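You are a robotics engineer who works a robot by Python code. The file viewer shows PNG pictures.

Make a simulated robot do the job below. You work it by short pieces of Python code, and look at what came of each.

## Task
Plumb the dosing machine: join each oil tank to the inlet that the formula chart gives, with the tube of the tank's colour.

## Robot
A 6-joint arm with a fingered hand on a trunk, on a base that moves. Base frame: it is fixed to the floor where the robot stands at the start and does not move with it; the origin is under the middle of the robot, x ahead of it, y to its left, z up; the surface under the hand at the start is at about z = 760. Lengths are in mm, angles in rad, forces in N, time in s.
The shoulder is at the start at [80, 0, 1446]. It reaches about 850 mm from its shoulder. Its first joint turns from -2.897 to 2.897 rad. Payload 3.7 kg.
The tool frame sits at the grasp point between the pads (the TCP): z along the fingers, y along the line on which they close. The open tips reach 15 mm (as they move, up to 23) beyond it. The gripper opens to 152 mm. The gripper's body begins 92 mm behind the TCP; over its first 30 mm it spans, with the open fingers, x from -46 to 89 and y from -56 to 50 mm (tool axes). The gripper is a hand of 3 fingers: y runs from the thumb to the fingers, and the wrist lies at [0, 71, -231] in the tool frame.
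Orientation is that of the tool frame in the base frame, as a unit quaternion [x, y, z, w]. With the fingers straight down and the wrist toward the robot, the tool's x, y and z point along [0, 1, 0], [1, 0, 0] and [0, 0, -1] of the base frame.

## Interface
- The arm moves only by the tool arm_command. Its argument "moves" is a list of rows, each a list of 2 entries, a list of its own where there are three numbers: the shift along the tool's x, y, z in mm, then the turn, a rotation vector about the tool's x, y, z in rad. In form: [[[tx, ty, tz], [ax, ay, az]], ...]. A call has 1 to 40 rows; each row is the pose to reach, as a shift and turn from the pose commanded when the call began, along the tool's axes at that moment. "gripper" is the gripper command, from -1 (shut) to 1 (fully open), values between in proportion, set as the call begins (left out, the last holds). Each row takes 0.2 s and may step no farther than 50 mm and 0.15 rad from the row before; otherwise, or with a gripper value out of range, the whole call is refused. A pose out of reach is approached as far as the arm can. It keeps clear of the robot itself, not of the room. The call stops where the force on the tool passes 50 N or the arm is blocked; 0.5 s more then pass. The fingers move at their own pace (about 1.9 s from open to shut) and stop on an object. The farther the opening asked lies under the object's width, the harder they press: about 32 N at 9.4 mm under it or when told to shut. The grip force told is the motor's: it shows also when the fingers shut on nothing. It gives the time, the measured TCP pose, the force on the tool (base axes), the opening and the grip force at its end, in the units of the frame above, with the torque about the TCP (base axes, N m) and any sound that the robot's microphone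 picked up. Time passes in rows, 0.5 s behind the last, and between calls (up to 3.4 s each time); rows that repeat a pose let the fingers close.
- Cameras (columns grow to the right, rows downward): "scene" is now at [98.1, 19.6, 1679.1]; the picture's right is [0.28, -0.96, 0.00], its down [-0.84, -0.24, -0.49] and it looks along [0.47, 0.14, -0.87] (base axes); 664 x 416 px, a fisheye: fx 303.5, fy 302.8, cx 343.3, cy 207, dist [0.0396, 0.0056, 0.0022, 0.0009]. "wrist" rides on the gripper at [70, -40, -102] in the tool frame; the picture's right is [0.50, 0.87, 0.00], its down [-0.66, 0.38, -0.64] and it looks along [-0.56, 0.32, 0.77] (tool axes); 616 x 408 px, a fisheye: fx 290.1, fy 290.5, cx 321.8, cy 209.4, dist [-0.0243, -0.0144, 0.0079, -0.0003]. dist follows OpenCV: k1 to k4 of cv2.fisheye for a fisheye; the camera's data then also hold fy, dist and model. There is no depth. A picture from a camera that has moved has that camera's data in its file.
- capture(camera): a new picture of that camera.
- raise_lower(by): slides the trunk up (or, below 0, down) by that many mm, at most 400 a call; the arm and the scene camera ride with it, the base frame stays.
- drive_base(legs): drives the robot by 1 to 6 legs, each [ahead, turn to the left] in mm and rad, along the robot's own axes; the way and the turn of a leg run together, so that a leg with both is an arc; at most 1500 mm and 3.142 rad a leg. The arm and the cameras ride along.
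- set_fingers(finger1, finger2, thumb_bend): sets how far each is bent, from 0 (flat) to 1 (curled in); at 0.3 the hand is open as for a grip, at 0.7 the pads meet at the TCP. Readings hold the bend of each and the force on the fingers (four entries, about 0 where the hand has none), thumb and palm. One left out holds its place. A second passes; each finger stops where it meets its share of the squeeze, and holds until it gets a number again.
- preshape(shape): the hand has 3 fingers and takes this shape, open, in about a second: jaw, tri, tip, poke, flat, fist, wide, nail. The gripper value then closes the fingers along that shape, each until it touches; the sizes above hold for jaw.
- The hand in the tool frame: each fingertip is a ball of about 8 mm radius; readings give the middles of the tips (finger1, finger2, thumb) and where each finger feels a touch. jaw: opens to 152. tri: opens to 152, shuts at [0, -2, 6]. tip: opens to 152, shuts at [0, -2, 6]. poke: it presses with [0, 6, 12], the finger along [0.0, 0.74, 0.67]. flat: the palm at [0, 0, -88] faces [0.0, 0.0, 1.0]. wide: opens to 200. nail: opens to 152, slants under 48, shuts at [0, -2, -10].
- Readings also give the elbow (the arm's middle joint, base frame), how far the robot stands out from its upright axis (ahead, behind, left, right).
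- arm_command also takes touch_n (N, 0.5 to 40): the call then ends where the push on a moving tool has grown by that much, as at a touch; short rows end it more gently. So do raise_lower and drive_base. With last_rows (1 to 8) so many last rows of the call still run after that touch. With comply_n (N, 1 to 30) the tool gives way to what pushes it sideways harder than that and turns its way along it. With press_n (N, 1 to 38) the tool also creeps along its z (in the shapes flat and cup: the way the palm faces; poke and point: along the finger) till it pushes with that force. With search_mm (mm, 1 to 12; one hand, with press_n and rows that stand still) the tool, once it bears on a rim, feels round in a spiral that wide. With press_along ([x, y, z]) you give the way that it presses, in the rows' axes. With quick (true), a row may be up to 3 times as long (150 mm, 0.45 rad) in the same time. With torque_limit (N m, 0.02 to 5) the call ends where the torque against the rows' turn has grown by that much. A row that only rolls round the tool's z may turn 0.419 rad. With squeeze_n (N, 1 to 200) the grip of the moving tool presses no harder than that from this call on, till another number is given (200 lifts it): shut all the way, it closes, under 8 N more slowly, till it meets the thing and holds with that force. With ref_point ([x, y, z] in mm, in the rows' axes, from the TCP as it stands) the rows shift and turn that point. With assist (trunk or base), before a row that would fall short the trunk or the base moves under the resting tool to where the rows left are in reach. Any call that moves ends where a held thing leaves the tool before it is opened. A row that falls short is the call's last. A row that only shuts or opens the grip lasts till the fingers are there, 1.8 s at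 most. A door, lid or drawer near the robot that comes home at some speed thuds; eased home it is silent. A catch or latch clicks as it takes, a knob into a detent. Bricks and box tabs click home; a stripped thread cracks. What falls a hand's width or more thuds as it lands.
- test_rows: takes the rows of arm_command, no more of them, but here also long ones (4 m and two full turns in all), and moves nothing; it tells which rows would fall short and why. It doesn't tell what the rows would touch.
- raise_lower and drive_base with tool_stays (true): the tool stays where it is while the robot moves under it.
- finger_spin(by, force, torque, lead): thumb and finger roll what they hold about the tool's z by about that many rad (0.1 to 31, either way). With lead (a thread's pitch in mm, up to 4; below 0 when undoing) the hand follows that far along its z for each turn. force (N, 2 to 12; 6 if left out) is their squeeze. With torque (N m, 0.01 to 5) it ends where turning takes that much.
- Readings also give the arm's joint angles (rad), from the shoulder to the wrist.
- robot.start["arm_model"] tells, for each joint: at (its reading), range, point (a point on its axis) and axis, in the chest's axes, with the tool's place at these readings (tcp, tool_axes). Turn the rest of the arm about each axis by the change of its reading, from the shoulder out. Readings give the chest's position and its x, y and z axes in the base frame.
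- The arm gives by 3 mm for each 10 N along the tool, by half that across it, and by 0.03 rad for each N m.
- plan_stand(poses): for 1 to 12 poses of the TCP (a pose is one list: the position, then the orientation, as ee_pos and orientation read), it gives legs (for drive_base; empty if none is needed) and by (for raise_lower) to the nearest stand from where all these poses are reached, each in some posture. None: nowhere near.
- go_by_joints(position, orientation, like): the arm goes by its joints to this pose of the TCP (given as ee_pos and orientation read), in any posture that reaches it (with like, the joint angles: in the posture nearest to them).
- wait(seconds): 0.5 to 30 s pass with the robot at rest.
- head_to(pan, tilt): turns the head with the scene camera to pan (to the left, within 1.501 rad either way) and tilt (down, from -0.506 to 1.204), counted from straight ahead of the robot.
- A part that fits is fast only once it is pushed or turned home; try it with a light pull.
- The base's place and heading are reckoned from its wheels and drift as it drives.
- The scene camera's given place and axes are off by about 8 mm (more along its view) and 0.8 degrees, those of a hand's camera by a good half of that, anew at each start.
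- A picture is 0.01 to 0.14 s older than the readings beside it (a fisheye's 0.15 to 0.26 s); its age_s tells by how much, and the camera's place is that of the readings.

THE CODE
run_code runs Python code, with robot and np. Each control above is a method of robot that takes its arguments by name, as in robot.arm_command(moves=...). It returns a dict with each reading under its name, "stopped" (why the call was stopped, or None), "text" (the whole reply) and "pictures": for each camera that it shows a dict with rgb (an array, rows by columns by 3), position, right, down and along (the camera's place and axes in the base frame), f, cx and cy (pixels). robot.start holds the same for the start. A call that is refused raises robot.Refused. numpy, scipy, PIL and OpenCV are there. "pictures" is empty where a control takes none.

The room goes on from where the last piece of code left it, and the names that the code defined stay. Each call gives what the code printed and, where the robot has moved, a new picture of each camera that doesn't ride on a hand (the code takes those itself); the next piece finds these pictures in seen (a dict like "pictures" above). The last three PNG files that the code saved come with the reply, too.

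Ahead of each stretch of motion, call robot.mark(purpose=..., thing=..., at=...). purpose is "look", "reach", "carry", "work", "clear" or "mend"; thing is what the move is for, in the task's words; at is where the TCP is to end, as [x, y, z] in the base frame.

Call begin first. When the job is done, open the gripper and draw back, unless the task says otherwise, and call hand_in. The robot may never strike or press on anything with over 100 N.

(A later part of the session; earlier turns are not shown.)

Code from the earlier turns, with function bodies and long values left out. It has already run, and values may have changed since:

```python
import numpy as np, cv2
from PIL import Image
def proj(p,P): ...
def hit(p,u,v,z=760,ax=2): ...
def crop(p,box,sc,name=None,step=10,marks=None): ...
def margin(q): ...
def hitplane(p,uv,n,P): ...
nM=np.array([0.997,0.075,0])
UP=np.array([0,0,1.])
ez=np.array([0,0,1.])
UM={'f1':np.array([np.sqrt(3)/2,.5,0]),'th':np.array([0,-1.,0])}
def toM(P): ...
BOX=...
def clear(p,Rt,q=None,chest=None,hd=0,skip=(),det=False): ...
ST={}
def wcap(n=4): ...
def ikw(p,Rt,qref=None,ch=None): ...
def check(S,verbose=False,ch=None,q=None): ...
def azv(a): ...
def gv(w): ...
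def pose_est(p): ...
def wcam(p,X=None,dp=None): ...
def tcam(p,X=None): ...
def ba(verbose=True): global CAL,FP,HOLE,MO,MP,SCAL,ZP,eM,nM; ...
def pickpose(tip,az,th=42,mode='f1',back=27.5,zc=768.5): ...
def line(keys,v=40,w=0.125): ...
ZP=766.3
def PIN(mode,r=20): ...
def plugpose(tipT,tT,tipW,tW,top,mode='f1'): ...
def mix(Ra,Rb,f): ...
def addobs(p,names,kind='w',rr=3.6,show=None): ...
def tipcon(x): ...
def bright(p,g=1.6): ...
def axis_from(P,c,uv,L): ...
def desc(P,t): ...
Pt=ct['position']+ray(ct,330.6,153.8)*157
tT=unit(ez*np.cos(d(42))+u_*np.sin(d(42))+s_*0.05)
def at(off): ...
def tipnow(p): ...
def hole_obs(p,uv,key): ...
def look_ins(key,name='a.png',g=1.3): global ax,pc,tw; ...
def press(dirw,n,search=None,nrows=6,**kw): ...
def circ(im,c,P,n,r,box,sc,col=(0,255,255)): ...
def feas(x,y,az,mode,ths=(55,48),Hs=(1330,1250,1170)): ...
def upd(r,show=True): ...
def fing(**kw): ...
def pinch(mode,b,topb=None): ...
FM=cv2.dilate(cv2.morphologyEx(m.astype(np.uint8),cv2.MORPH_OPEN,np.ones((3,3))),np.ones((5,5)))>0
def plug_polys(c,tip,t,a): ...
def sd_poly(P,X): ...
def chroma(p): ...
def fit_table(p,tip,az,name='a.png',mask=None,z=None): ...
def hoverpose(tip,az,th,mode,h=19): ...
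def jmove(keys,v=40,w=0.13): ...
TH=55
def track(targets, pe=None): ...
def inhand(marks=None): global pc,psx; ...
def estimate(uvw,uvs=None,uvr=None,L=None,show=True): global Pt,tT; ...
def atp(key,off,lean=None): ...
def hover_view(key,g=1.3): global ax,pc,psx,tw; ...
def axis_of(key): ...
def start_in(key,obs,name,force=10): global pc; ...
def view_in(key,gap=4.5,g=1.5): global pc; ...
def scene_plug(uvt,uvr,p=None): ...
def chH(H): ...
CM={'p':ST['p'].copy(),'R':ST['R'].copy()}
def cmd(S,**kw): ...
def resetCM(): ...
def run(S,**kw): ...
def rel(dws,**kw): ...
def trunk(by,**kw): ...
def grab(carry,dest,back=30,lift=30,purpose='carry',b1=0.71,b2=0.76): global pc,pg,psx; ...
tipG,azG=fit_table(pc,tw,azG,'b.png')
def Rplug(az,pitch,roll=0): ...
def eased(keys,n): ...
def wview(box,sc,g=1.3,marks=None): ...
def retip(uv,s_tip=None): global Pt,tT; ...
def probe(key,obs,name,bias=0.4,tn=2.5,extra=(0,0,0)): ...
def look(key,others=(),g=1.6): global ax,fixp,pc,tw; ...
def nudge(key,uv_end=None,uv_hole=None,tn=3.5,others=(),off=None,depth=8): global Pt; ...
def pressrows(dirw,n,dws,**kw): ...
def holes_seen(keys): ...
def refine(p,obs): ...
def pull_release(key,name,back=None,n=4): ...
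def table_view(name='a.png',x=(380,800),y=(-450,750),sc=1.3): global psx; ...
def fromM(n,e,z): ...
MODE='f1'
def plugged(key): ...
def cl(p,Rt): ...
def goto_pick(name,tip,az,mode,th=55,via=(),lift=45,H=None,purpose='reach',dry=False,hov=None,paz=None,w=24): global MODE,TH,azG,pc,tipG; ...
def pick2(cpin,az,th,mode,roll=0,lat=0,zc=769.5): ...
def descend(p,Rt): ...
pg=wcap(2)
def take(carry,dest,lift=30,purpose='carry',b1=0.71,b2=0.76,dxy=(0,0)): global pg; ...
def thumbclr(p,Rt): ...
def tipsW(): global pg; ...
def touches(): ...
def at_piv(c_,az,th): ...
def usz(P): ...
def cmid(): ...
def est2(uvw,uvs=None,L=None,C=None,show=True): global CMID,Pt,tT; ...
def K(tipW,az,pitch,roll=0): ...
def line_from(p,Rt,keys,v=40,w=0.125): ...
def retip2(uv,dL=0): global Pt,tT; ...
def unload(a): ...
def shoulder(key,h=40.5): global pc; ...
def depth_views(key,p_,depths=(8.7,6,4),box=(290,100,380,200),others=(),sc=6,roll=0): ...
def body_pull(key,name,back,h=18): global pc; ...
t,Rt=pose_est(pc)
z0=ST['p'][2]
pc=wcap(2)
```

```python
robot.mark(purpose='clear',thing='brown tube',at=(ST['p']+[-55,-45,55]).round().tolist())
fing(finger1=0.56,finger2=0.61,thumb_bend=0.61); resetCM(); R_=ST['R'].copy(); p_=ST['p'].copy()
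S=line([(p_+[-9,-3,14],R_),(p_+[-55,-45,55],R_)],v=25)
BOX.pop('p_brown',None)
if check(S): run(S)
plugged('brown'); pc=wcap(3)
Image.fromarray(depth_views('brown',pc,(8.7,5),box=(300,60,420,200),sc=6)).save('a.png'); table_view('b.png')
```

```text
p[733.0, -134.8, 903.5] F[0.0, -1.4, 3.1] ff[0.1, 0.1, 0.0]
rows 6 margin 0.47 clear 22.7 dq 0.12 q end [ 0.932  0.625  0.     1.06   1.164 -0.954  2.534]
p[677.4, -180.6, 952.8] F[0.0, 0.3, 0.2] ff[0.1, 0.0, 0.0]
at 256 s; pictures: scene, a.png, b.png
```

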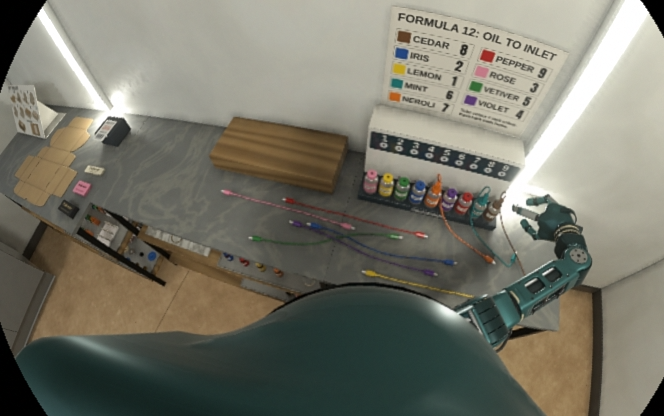

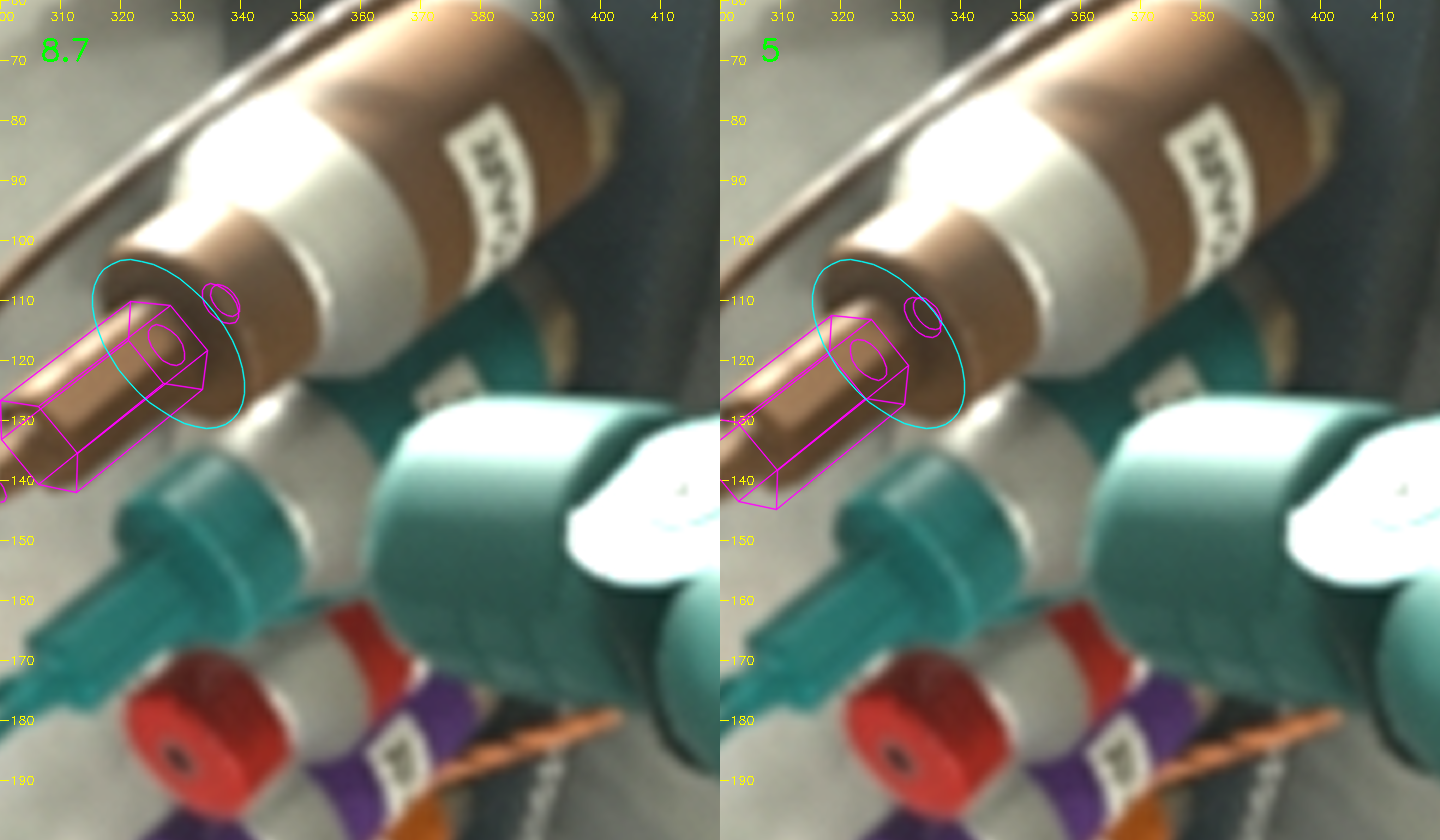

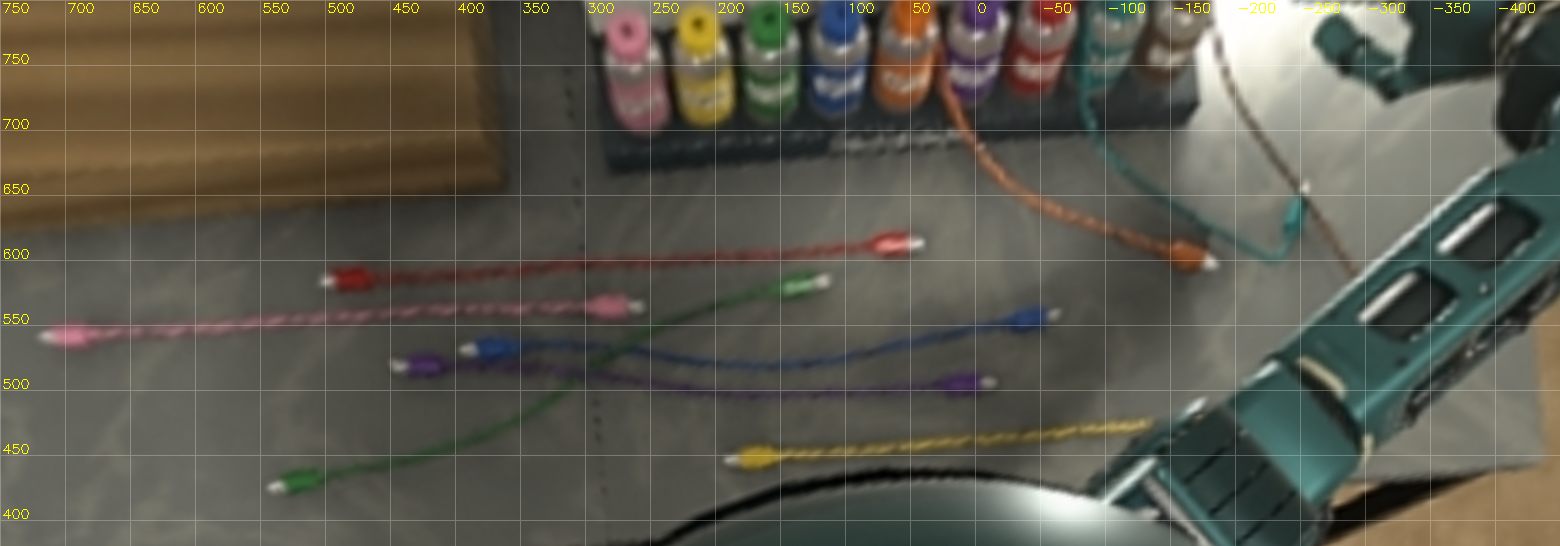

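```python
Image.fromarray(cv2.resize(pc['rgb'],None,fx=2.2,fy=2.2,interpolation=cv2.INTER_CUBIC)).save('a.png')
tipB=np.array([540,-329,ZP]); 
for az in(217,222,227,232):
  for th in(55,52):
    pp,Rp=pickpose(tipB,az,th,'f1',30,770.3)
    print(az,th,cl(pp,Rp),[(H,None if ikw(pp,Rp,None,chH(H)) is None else round(float(margin(ikw(pp,Rp,None,chH(H)))),2)) for H in(1250,1200,1150,1100,1050)])
```

```text
217 55 {'table': (14.7, 5), 'p_brown': (16.6, 43), 'p_mint': (40.4, 43)} [(1250, None), (1200, None), (1150, None), (1100, 0.21), (1050, 0.33)]
217 52 {'table': (15.8, 5), 'p_brown': (26.4, 43), 'p_mint': (50.2, 43)} [(1250, None), (1200, None), (1150, 0.07), (1100, 0.25), (1050, 0.34)]
222 55 {'table': (14.7, 5), 'p_brown': (29.3, 43), 'p_mint': (44.6, 43)} [(1250, None), (1200, None), (1150, 0.23), (1100, 0.36), (1050, 0.46)]
222 52 {'table': (15.8, 5), 'p_brown': (37.9, 43), 'p_mint': (54.5, 43)} [(1250, None), (1200, None), (1150, 0.27), (1100, 0.38), (1050, 0.47)]
227 55 {'table': (14.7, 5), 'p_brown': (44.3, 43), 'p_mint': (53.2, 43)} [(1250, None), (1200, 0.22), (1150, 0.39), (1100, 0.49), (1050, 0.54)]
227 52 {'table': (15.8, 5), 'p_brown': (51.9, 43), 'tanks': (61.8, 41)} [(1250, None), (1200, 0.28), (1150, 0.41), (1100, 0.5), (1050, 0.52)]
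232 55 {'table': (14.7, 5), 'tanks': (59.0, 41), 'p_brown': (60.3, 43)} [(1250, 0.15), (1200, 0.39), (1150, 0.51), (1100, 0.6), (1050, 0.53)]
232 52 {'table': (15.8, 5), 'tanks': (65.8, 41), 'p_brown': (67.2, 43)} [(1250, 0.25), (1200, 0.43), (1150, 0.53), (1100, 0.61), (1050, 0.51)]
at 256 s; pictures: a.png
```

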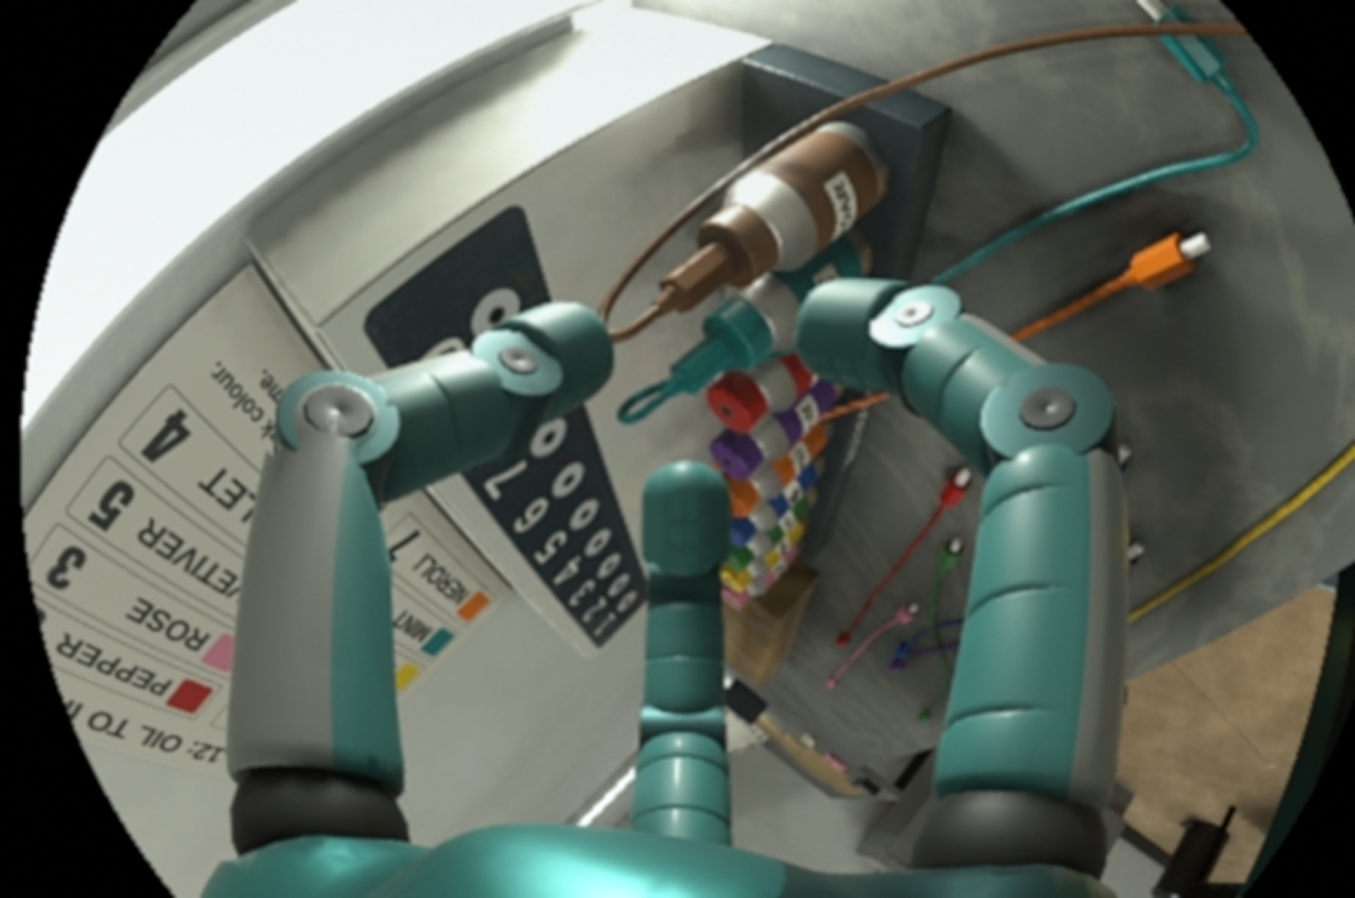

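```python
goto_pick('brown tube, free end',tipB,219,'f1',54,H=1100,dry=True)
```

```text
trunk drop 249 margin 0.15 hover {'p_brown': (11.4, 43), 'table': (33.6, 5), 'p_mint': (37.6, 43)} pick {'table': (14.6, 5), 'p_brown': (24.2, 43), 'p_mint': (44.7, 43)}
rows 16 margin 0.21 clear 64.0 dq 0.12 q end [ 0.595  1.126  0.     0.503 -0.688 -1.238  2.788]
0 [ 677. -181.  945.] [ 0.921  0.633  0.     1.045  1.103 -0.96   2.54 ] 0.46 65
1 [ 675. -185.  931.] [ 0.899  0.666  0.     1.008  0.98  -0.979  2.557] 0.45 64
2 [ 670. -191.  920.] [ 0.876  0.7    0.     0.971  0.858 -0.998  2.574] 0.43 67
3 [ 664. -198.  911.] [ 0.854  0.734  0.     0.934  0.736 -1.017  2.591] 0.41 74
4 [ 657. -206.  905.] [ 0.832  0.768  0.     0.896  0.613 -1.037  2.608] 0.39 82
5 [ 649. -216.  902.] [ 0.809  0.802  0.     0.859  0.49  -1.056  2.625] 0.38 89
6 [ 640. -226.  902.] [ 0.787  0.836  0.     0.822  0.366 -1.075  2.642] 0.36 96
7 [ 631. -237.  906.] [ 0.764  0.87   0.     0.784  0.243 -1.094  2.659] 0.34 98
8 [ 622. -249.  914.] [ 0.742  0.904  0.     0.747  0.119 -1.113  2.676] 0.33 102
9 [ 614. -261.  925.] [ 0.719  0.938  0.     0.709 -0.005 -1.132  2.694] 0.31 109
10 [ 606. -272.  940.] [ 0.697  0.972  0.     0.672 -0.129 -1.152  2.711] 0.29 117
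11 [ 599. -284.  959.] [ 0.674  1.006  0.     0.634 -0.253 -1.171  2.728] 0.27 127
12 [ 592. -294.  981.] [ 0.652  1.04   0.     0.596 -0.377 -1.19   2.745] 0.26 138
13 [ 587. -303. 1006.] [ 0.629  1.074  0.     0.559 -0.502 -1.209  2.762] 0.24 146
14 [ 584. -310. 1034.] [ 0.606  1.109  0.     0.521 -0.626 -1.229  2.78 ] 0.22 153
15 [ 583. -314. 1050.] [ 0.595  1.126  0.     0.503 -0.688 -1.238  2.788] 0.21 158
rows 16 margin 0.21 clear 64.0 dq 0.12 q end [ 0.595  1.126  0.     0.503 -0.688 -1.238  2.788]
at 256 s; pictures: none, as the robot has not moved
```

```python
def ok_path(S,ch=None):
    q=ST['q']; ch=ST['ch'] if ch is None else ch
    for p,Rt in S:
        q2=ikw(p,Rt,q,ch)
        if q2 is None or margin(q2)<0.02 or np.abs(q2-q).max()>0.3 or clear(p,Rt,q2,ch,ST['hd'])<8: return False
        q=q2
    return True
def goto_pick(name,tip,az,mode,th=55,via=(),lift=45,H=None,purpose='reach',dry=False,hov=None,paz=None,w=22):
    global tipG,azG,TH,MODE,pc
    ph,Rh=hoverpose(tip,az,th,mode); H0=ST['ch'][2]; pk=pickpose(tip,az,th,mode,30,769.8)[0]
    if hov is not None: ph=pk+hov
    def mg(H):
        qs=[ikw(x,Rh,None,chH(H)) for x in(ph,pk)]
        return -1 if any(q is None for q in qs) else min(min(margin(q),q[3]-0.35) for q in qs)
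    if H is None:
        Hs=sorted(np.arange(H0-320,H0+1,20),key=lambda h:abs(h-H0)); bm=max(mg(h) for h in Hs); H=[h for h in Hs if mg(h)>=min(0.15,bm-0.03)][0]
    D=H0-H; print('trunk drop',round(D),'margin',round(mg(H),2),'hover',cl(ph,Rh),'pick',cl(pk,Rh))
    via=list(via); qe=ikw(ph+[0,0,D],Rh); pre=[ph+[0,0,max(D,lift)]] if D<lift-10 else []
    S=None
    if all(len(k)==2 for k in via):
        S=line(via+[(x,Rh) for x in pre]+[(ph+[0,0,D],Rh)])
        if not ok_path(S): S=None
    if S is None: print('joint path'); S=jmove(via+[ikw(x,Rh,qe) for x in pre]+[qe])
    if not check(S) or dry: check(S,True); return
    TH=th; MODE=mode
    robot.mark(purpose=purpose,thing=name,at=pk.round().tolist())
    run(S,gripper=gv(w))
    if D>5: upd(robot.raise_lower(by=-float(D)))
    resetCM() if np.linalg.norm(CM['p']-ST['p'])>8 else None
    pc=wcap(); tipG,azG=fit_table(pc,tip,az if paz is None else paz)
goto_pick('brown tube, free end',tipB,219,'f1',54,H=1100)
```

```text
trunk drop 249 margin 0.15 hover {'p_brown': (11.4, 43), 'table': (33.6, 5), 'p_mint': (37.6, 43)} pick {'table': (14.6, 5), 'p_brown': (24.2, 43), 'p_mint': (44.7, 43)}
rows 16 margin 0.2 clear 73.9 dq 0.17 q end [ 0.595  1.126  0.     0.502 -0.688 -1.238  2.789]
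p[581.2, -312.1, 1048.3] F[-0.6, 0.1, -0.5] ff[0.1, 0.0, 0.0]
p[581.1, -310.4, 800.9] F[1.1, -0.4, -0.2] ff[0.0, 0.1, 0.0]
plug [ 534.7 -330.8  766.5] az 219.0 moved [-5.3 -1.8]
at 263 s; pictures: scene, a.png
```

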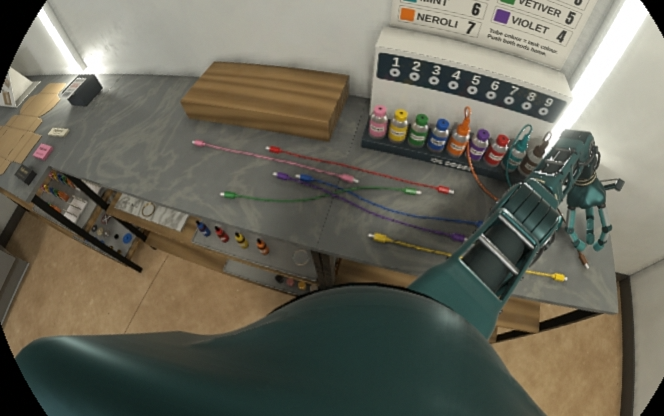

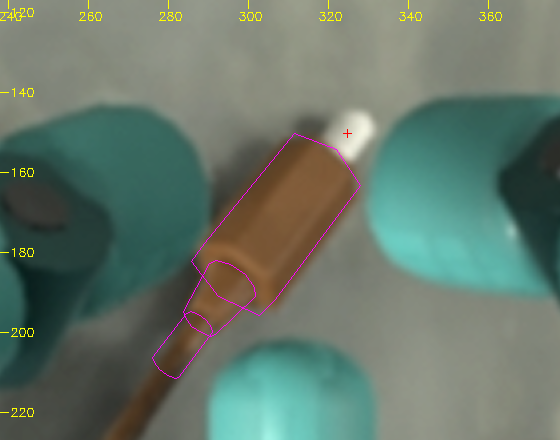

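```python
def seat(back=30,th=None):
    global pg
    tip=tipG+azv(azG)*1.0; p,Rt=pickpose(tip,azG,th or TH,MODE,back,770.0); t0,Ra=pose_est(pc)
    CM['p']=0.5*(CM['p']+t0); h=t0[2]-p[2]; lat=np.linalg.norm((t0-p)[:2]); zt=9 if lat<26 else 12
    T=([(t0+(p+[0,0,zt]-t0)*k,mix(Ra,Rt,k)) for k in(.3,.6,.85,1)] if h>10 else [])+[(p+[0,0,z],Rt) for z in(6,3.5,1.8,0.8,0,-.8,-1.6,-2.4,-3.2) if z<h]
    T.append((T[-1][0]+[0,0,0.5],Rt))
    r=cmd(T,touch_n=1.3,last_rows=1); print('down err',(ST['p']-p).round(1)); touches(); W=tipsW(); resetCM()
    t=azv(azG); print('in plug frame',[np.round([(tipG-w)@t,(w-tipG)@np.cross(UP,t),w[2]-ZP],1).tolist() for w in W]); return W
def take(carry,dest,lift=26,purpose='carry',b1=0.705,b2=0.765,dxy=(0,0)):
    pinch(MODE,b1,0.62); touches(); W=tipsW()
    robot.mark(purpose=purpose,thing=carry,at=np.round(dest).tolist())
    r=rel([[dxy[0]*k*k,dxy[1]*k*k,lift*k] for k in(.08,.2,.4,.65,.87,1)]); touches()
    if not r['stopped']: pinch(MODE,b2); touches(); print(ST['tips'].tolist())
    inhand()
W=seat()
```

```text
p[556.5, -315.2, 780.9] F[0.6, -0.5, 0.3] ff[0.0, 0.1, 0.4]
down err [-0.3 -2.3 -1. ]
2 touch u,s,z [-5.3  1.1 10.4] | 11.7 world [ -4.8  -2.6 -10.3]
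tipsW [[547.2, -300.4, 770.1], [568.7, -326.9, 769.9]] dist 34.1
in plug frame [[28.8, -15.7, 3.7], [28.8, 18.4, 3.4]]
at 267 s; pictures: scene
```

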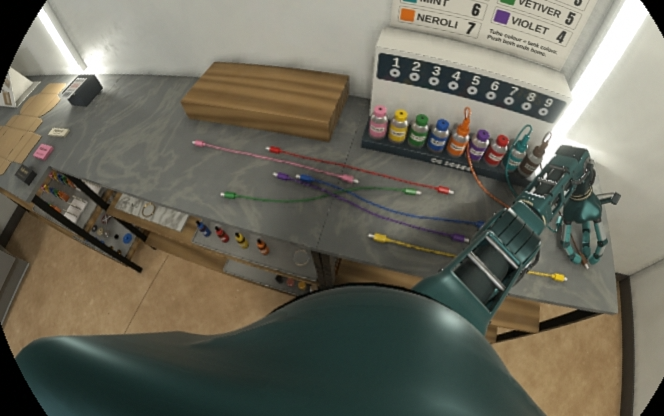

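```python
take('brown tube to inlet 8',HOLE[8]-nM*12)
```

```text
p[556.8, -313.1, 782.1] F[-0.1, 1.3, 2.3] ff[0.0, 7.5, 7.3]
1 touch u,s,z [-3.3 -4.9  1.1] | 6.0 world [ 3.9 -3.2 -3.3]
2 touch u,s,z [-1.1  5.7  1. ] | 5.9 world [-3.7  4.3 -1.5]
tipsW [[546.5, -306.9, 772.4], [561.0, -325.1, 770.9]] dist 23.4
p[558.1, -314.1, 793.2] F[0.4, -1.1, -0.5] ff[0.0, 0.1, 0.0] STOP in row 5: the held thing left the tool; the commanded pose is 
no touch
at 269 s; pictures: scene, a.png
```

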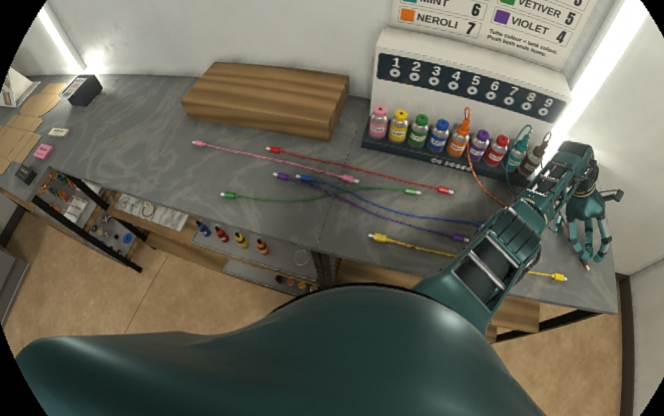

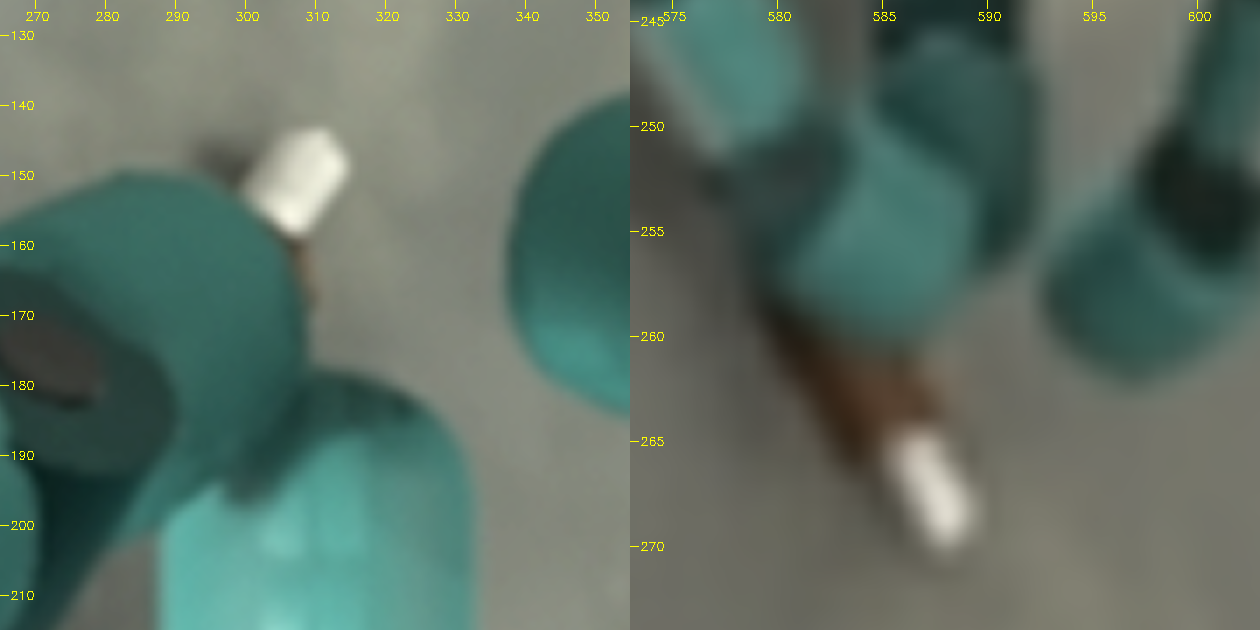

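```python
print(ST['r']['shape'])
robot.mark(purpose='mend',thing='brown tube, free end',at=[557,-314,781])
resetCM(); rel([[6,3,8],[14,6,20],[19,8,30],[20,8,33]])
upd(robot.preshape(shape='nail')); print(ST['tips'].tolist(),ST['r']['bend'])
r=cmd([(CM['p'],CM['R'])],gripper=gv(24)); print(ST['tips'].tolist(),ST['r']['bend'],ST['r']['width'])
pc=wcap(3); Image.fromarray(cv2.resize(pc['rgb'],None,fx=2.2,fy=2.2,interpolation=cv2.INTER_CUBIC)).save('a.png')
```

```text
fingers
p[577.5, -306.9, 825.4] F[-0.5, 0.2, 0.8] ff[0.1, 0.0, 0.0]
p[577.3, -307.0, 825.1] F[-1.3, 0.4, -0.2] ff[0.0, 0.0, 0.1]
[[70.7, 40.8, 7.1], [-71.5, 41.1, 6.8], [-0.1, -83.1, 6.6]] [0.31, 0.31, 0.32]
p[577.3, -307.1, 825.2] F[0.2, 0.0, -0.6] ff[0.1, 0.0, 0.0]
[[15.7, 9.6, -10.7], [-15.8, 9.4, -11.1], [-0.1, -20.8, -10.7]] [0.71, 0.71, 0.55] 25.1
at 274 s; pictures: scene, a.png
```

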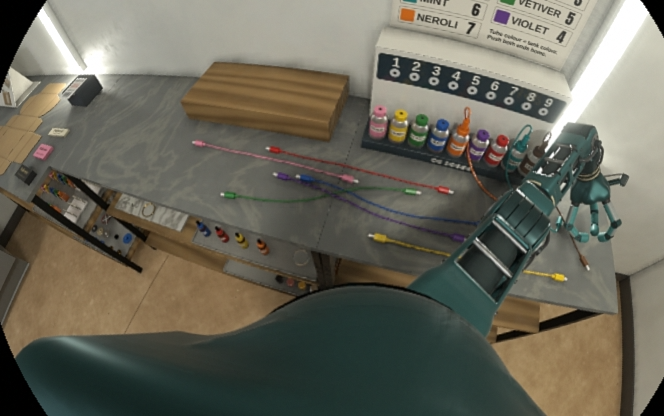

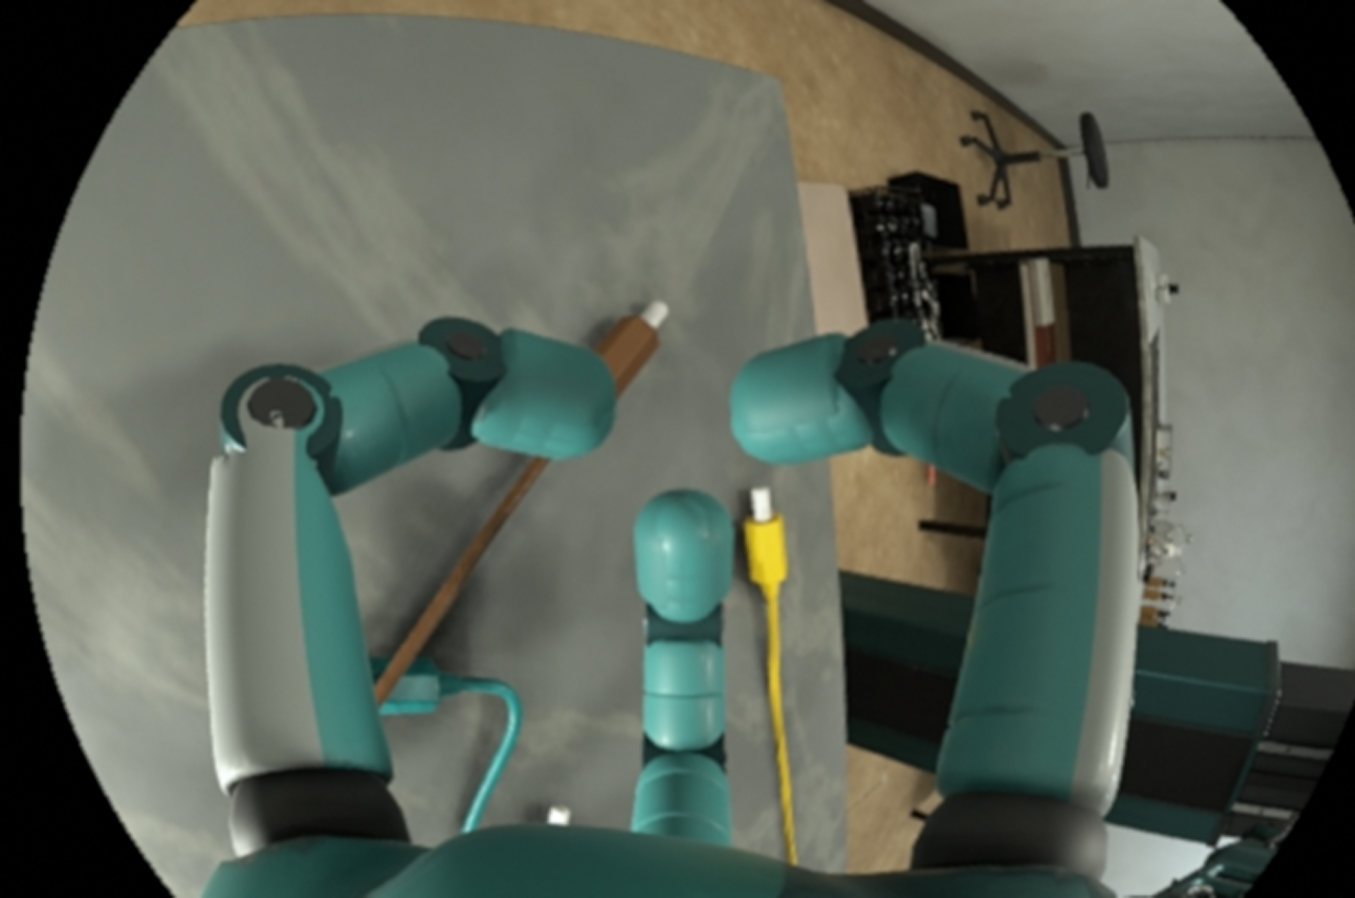

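```python
ct=tcam(pc)
def joint_rz(uv,finger,off=9):
    rad={'th':np.array([0,-1.,0]),'f1':np.array([.866,.5,0])}[finger]; n_=np.cross(ez,rad); n_=n_*np.sign(n_@ct['position'])
    P=hitplane(ct,uv,n_,n_*off); return np.round([P@rad,P[2]],1)
print('nail',joint_rz((127,183.5),'th'),joint_rz((211.5,157),'th'),joint_rz((482,185),'f1'),joint_rz((399,158),'f1'))
print('jaw',joint_rz((160,187.5),'th'),joint_rz((246,167),'th'),joint_rz((444,193),'f1'),joint_rz((383,154),'f1'))
Image.fromarray(crop(bright(pc,1.3),(180,120,430,300),6,None,10,proj(ct,ST['tips']))).save('a.png')
```

```text
nail [ 63.7 -45.5] [ 44.4 -16.7] [ 62.1 -45.6] [ 42.9 -16.9]
jaw [ 53.9 -41.3] [ 31.1 -13.6] [ 51.2 -42.4] [ 38. -10.]
at 274 s; pictures: a.png
```

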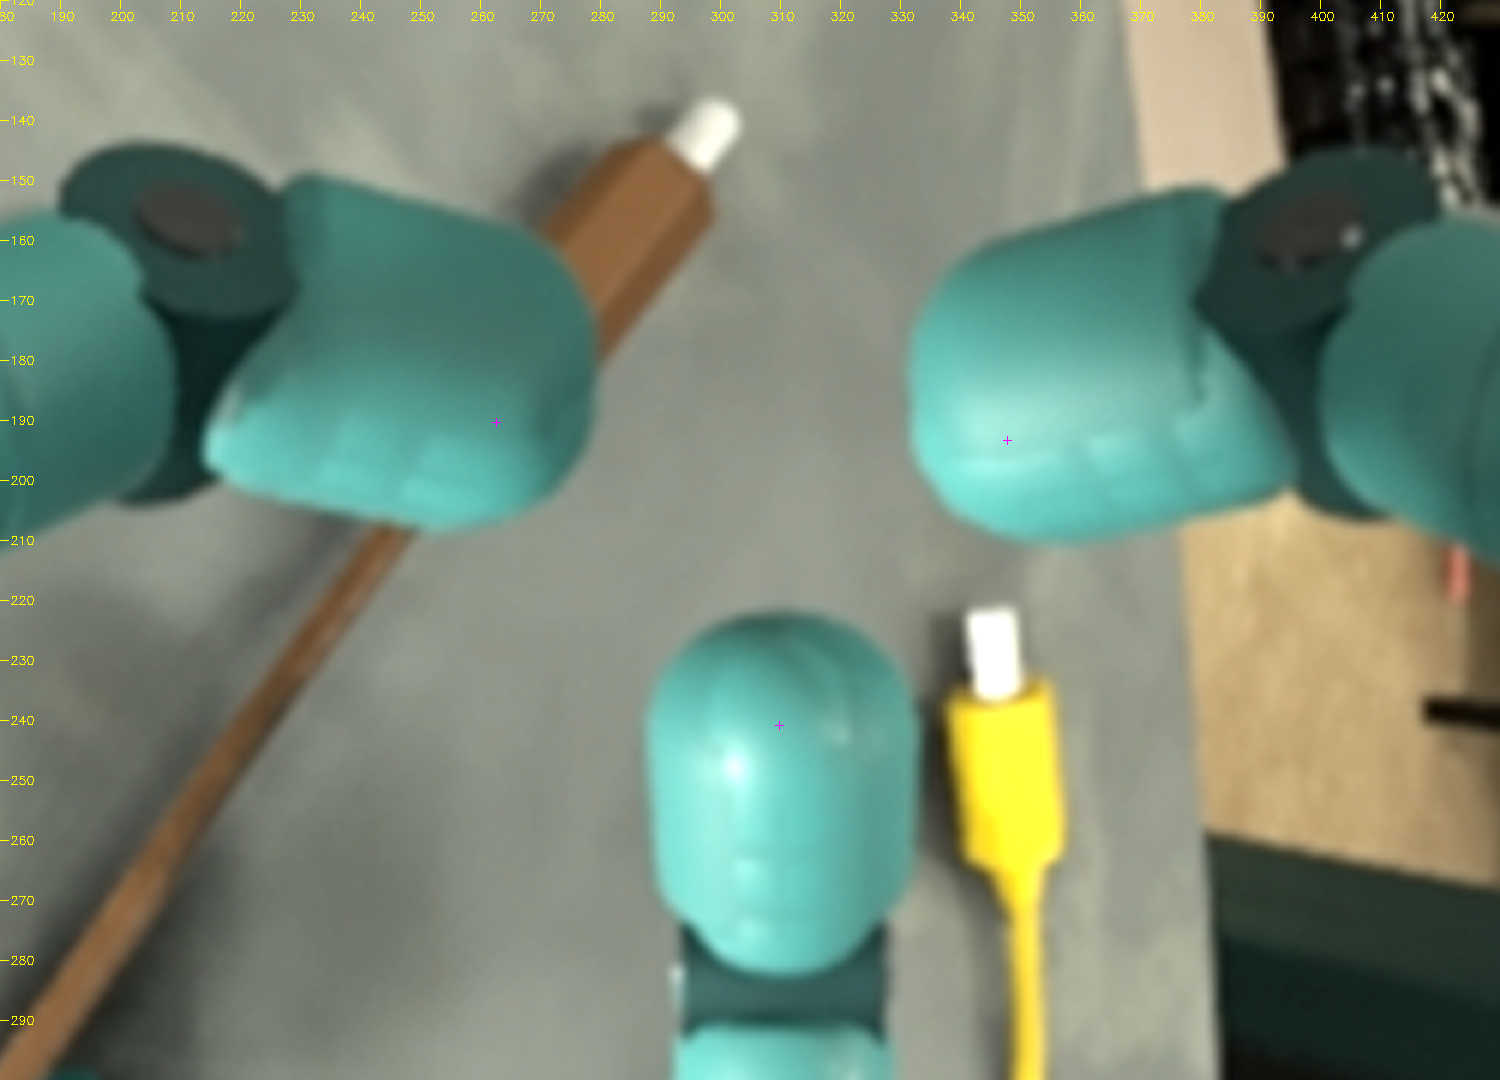

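```python
tipG,azG=fit_table(pc,hit(wcam(pc),298,142,ZP),219,mask=np.roll(FM,18,0))
upd(robot.preshape(shape='jaw'))
ph,Rh=hoverpose(tipG,azG,54,'f1',h=24); t0,Ra=pose_est(pc); CM['p']=0.5*(CM['p']+t0)
r=cmd([(t0,Ra)]*3+[(t0+(ph-t0)*k,mix(Ra,Rh,k)) for k in(.15,.45,.8,1)],gripper=gv(22)); print(ST['tips'].tolist())
pc=wcap(3); tipG,azG=fit_table(pc,tipG,azG)
```

```text
plug [ 531.7 -333.9  766.5] az 215.4 moved [-0.   1.2]
p[577.3, -307.1, 825.2] F[0.9, -0.2, 0.4] ff[0.1, 0.0, 0.1]
p[577.8, -318.6, 809.9] F[-0.3, -0.3, 0.1] ff[0.1, 0.0, 0.0]
[[26.1, 15.0, 6.8], [-24.8, 14.6, 6.4], [-0.7, -38.8, 6.0]]
plug [ 533.1 -334.7  766.5] az 219.7 moved [ 1.4 -0.8]
at 278 s; pictures: scene, a.png
```

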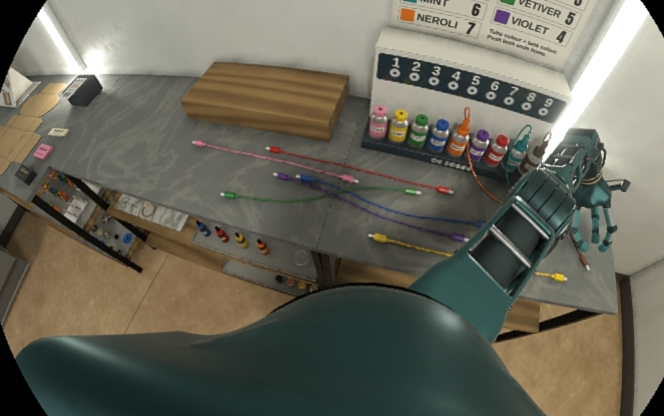

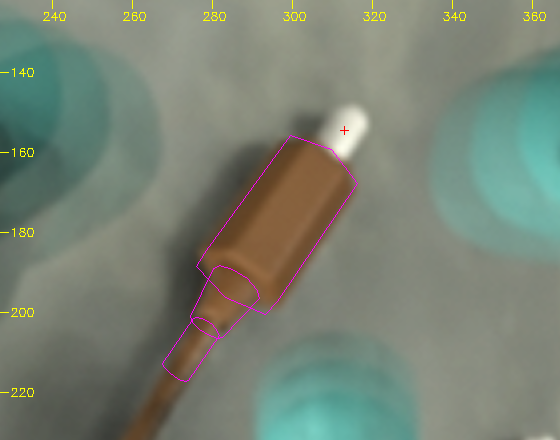

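```python
azG=218.5; TH=55
W=seat(back=29.5)
pinch('f1',0.79,0.62); touches(); W=tipsW(); print(ST['tips'].tolist(),ST['r']['bend'])
Image.fromarray(crop(bright(pg,1.4),(230,120,380,250),5)).save('a.png')
```

```text
p[553.1, -315.1, 781.2] F[-0.2, -0.1, -0.2] ff[0.0, 0.0, 0.0]
down err [-1.9  2.1 -0.7]
no touch
tipsW [[542.8, -302.2, 770.6], [565.0, -328.2, 770.6]] dist 34.2
in plug frame [[27.8, -19.4, 4.2], [29.0, 14.8, 4.2]]
p[553.3, -315.1, 782.2] F[0.1, 0.1, 2.1] ff[0.0, 21.5, 21.2]
1 touch u,s,z [-1.2 -5.5  3.1] | 6.5 world [ 2.1 -5.5 -2.8]
2 touch u,s,z [-5.   2.5  8.1] | 9.9 world [-4.4 -0.5 -8.8]
tipsW [[544.1, -302.0, 771.9], [554.5, -318.4, 777.8]] dist 20.3
[[20.1, 12.2, 7.7], [-15.3, 9.0, 5.2], [-0.4, -4.7, 3.8]] [0.62, 0.66, 0.71]
at 282 s; pictures: scene, a.png
```

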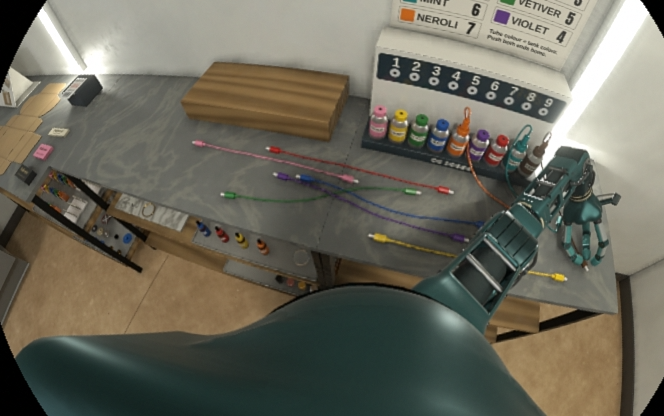

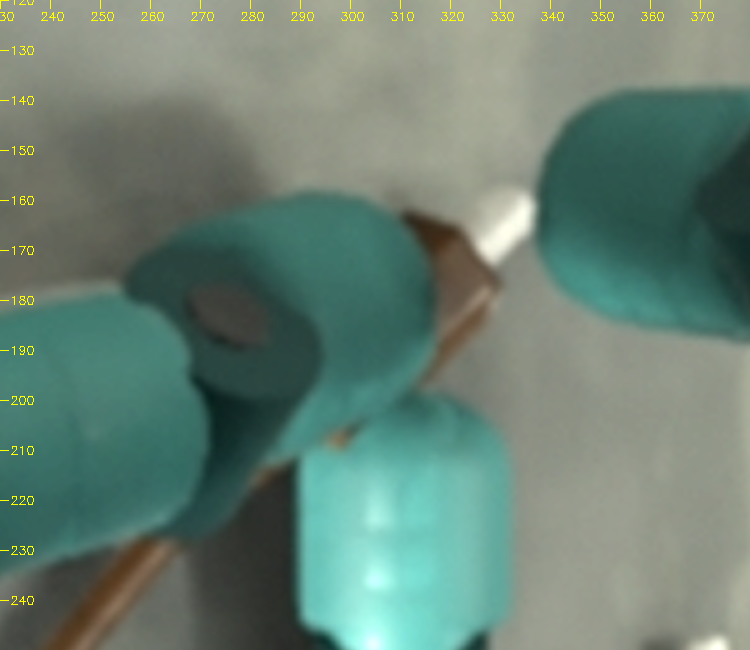

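```python
robot.mark(purpose='carry',thing='brown tube to inlet 8',at=(HOLE[8]-nM*20).round().tolist())
resetCM(); r=rel([np.array([8*k*k,6*k*k,30*k]) for k in(.15,.42,.78,1)]); touches(); print(ST['tips'].tolist()); inhand()
```

```text
p[562.1, -311.4, 811.9] F[-0.4, 0.2, 0.1] ff[0.0, 21.1, 21.0]
1 touch u,s,z [ 0.1 -4.7  3.2] | 5.7 world [ 0.9 -5.3 -1.8]
2 touch u,s,z [-3.8  2.6  8.1] | 9.3 world [-5.1 -0.8 -7.8]
[[20.1, 12.2, 7.7], [-15.3, 9.0, 5.2], [-0.4, -4.7, 3.8]]
at 283 s; pictures: scene, a.png
```

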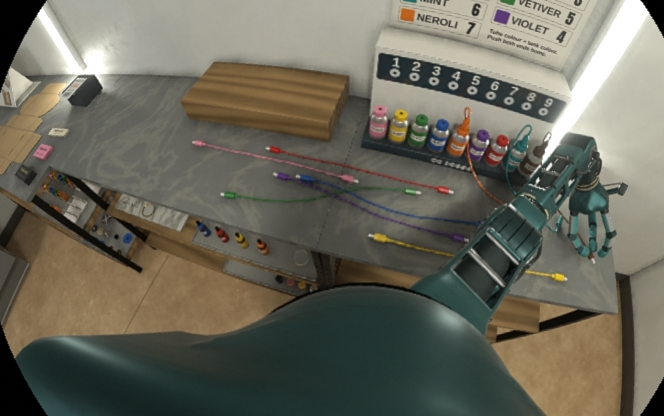

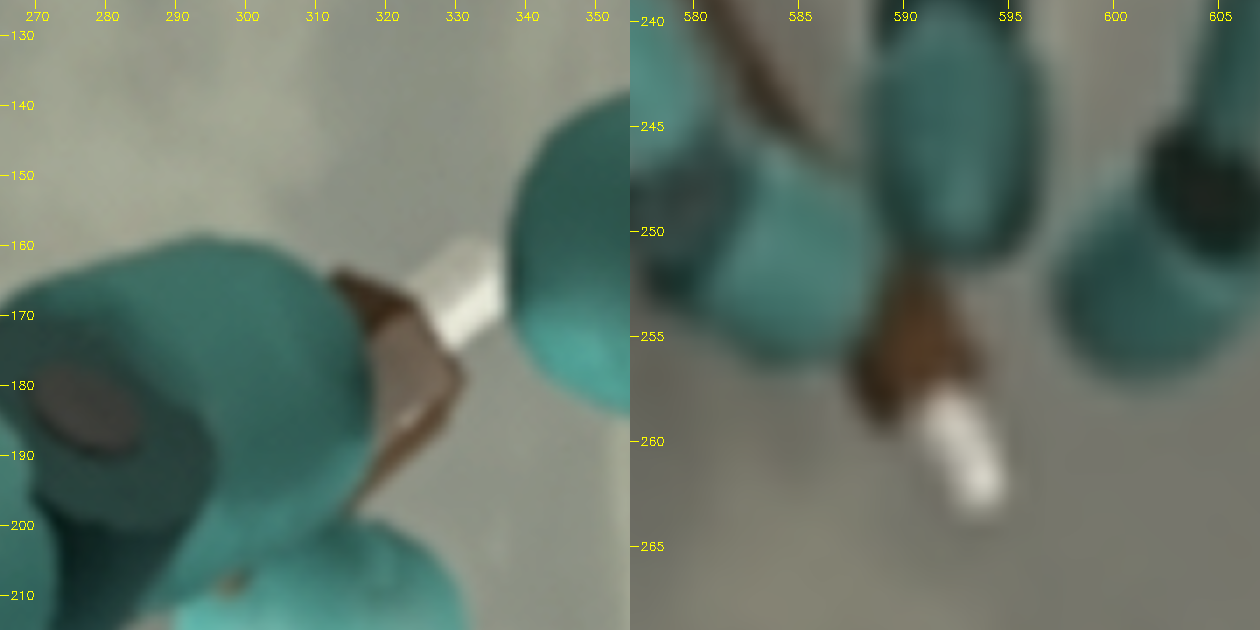

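```python
est2((332,165.5),(593.3,261.3))
def topfinger(bend_r):
    u=UM[MODE]; b=u*bend_r+ez*6.5; n_=u*(bend_r+1.4)+ez*16.4; return round(max((b-Pt)@tT+8,(n_-Pt)@tT),1)
print('top finger ahead of tip feature',[(r_,topfinger(r_)) for r_ in(32,28,24,20,14,8)])
for H in(1400,1350,1300):
  for roll in(0,10,20,30):
    p,Rt=atp(8,(8,0,0),roll); q=ikw(p,Rt,None,chH(H)); print(H,roll,None if q is None else (q,round(margin(q),2),cl(p,Rt)))
```

```text
L plane 148.6 L tri 157.4 res [ 0.9 -1.3 -0.3 -0.2] | tip [ 8.4  7.7 28.5] C [-7.6  4.8 10.2] alpha 41.0 side 6.9 ahead 24.5
top finger ahead of tip feature [(32, np.float64(6.3)), (28, np.float64(3.7)), (24, np.float64(1.1)), (20, np.float64(-1.5)), (14, np.float64(-5.4)), (8, np.float64(-9.3))]
1400 0 None
1400 10 (array([ 0.601,  0.918,  0.   ,  0.435,  0.666, -1.472, -0.077]), np.float64(0.4), {'p_mint': (3.4, 5), 'body': (10.0, 0), 'p_brown': (15.8, 7)})
1400 20 (array([ 0.547,  0.757,  0.   ,  0.802,  0.519, -1.521,  0.042]), np.float64(0.49), {'p_mint': (6.0, 5), 'body': (10.0, 0), 'p_brown': (23.7, 7)})
1400 30 (array([ 0.487,  0.669,  0.   ,  0.977,  0.364, -1.497,  0.091]), np.float64(0.51), {'p_mint': (8.1, 5), 'body': (10.0, 0), 'p_brown': (31.4, 7)})
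1350 0 (array([ 0.649,  1.054,  0.   ,  0.282,  0.791, -1.588, -0.077]), np.float64(0.25), {'p_mint': (0.2, 5), 'p_brown': (7.8, 7), 'body': (10.0, 0)})
1350 10 (array([ 0.601,  0.837,  0.   ,  0.8  ,  0.668, -1.696,  0.099]), np.float64(0.31), {'p_mint': (3.4, 5), 'body': (10.0, 0), 'p_brown': (15.8, 7)})
1350 20 (array([ 0.547,  0.746,  0.   ,  1.013,  0.523, -1.695,  0.141]), np.float64(0.31), {'p_mint': (6.0, 5), 'body': (10.0, 0), 'p_brown': (23.7, 7)})
1350 30 (array([ 0.487,  0.676,  0.   ,  1.154,  0.365, -1.669,  0.156]), np.float64(0.34), {'p_mint': (8.1, 5), 'body': (10.0, 0), 'p_brown': (31.4, 7)})
1300 0 (array([ 0.649,  0.941,  0.   ,  0.722,  0.823, -1.816,  0.161]), np.float64(0.19), {'p_mint': (0.2, 5), 'p_brown': (7.8, 7), 'body': (10.0, 0)})
1300 10 (array([ 0.601,  0.843,  0.   ,  0.977,  0.691, -1.838,  0.216]), np.float64(0.17), {'p_mint': (3.4, 5), 'body': (10.0, 0), 'p_brown': (15.8, 7)})
1300 20 (array([ 0.547,  0.773,  0.   ,  1.151,  0.539, -1.838,  0.226]), np.float64(0.17), {'p_mint': (6.0, 5), 'body': (10.0, 0), 'p_brown': (23.7, 7)})
1300 30 (array([ 0.487,  0.712,  0.   ,  1.278,  0.375, -1.818,  0.215]), np.float64(0.19), {'p_mint': (8.1, 5), 'body': (10.0, 0), 'p_brown': (31.4, 7)})
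at 283 s; pictures: a.png
```

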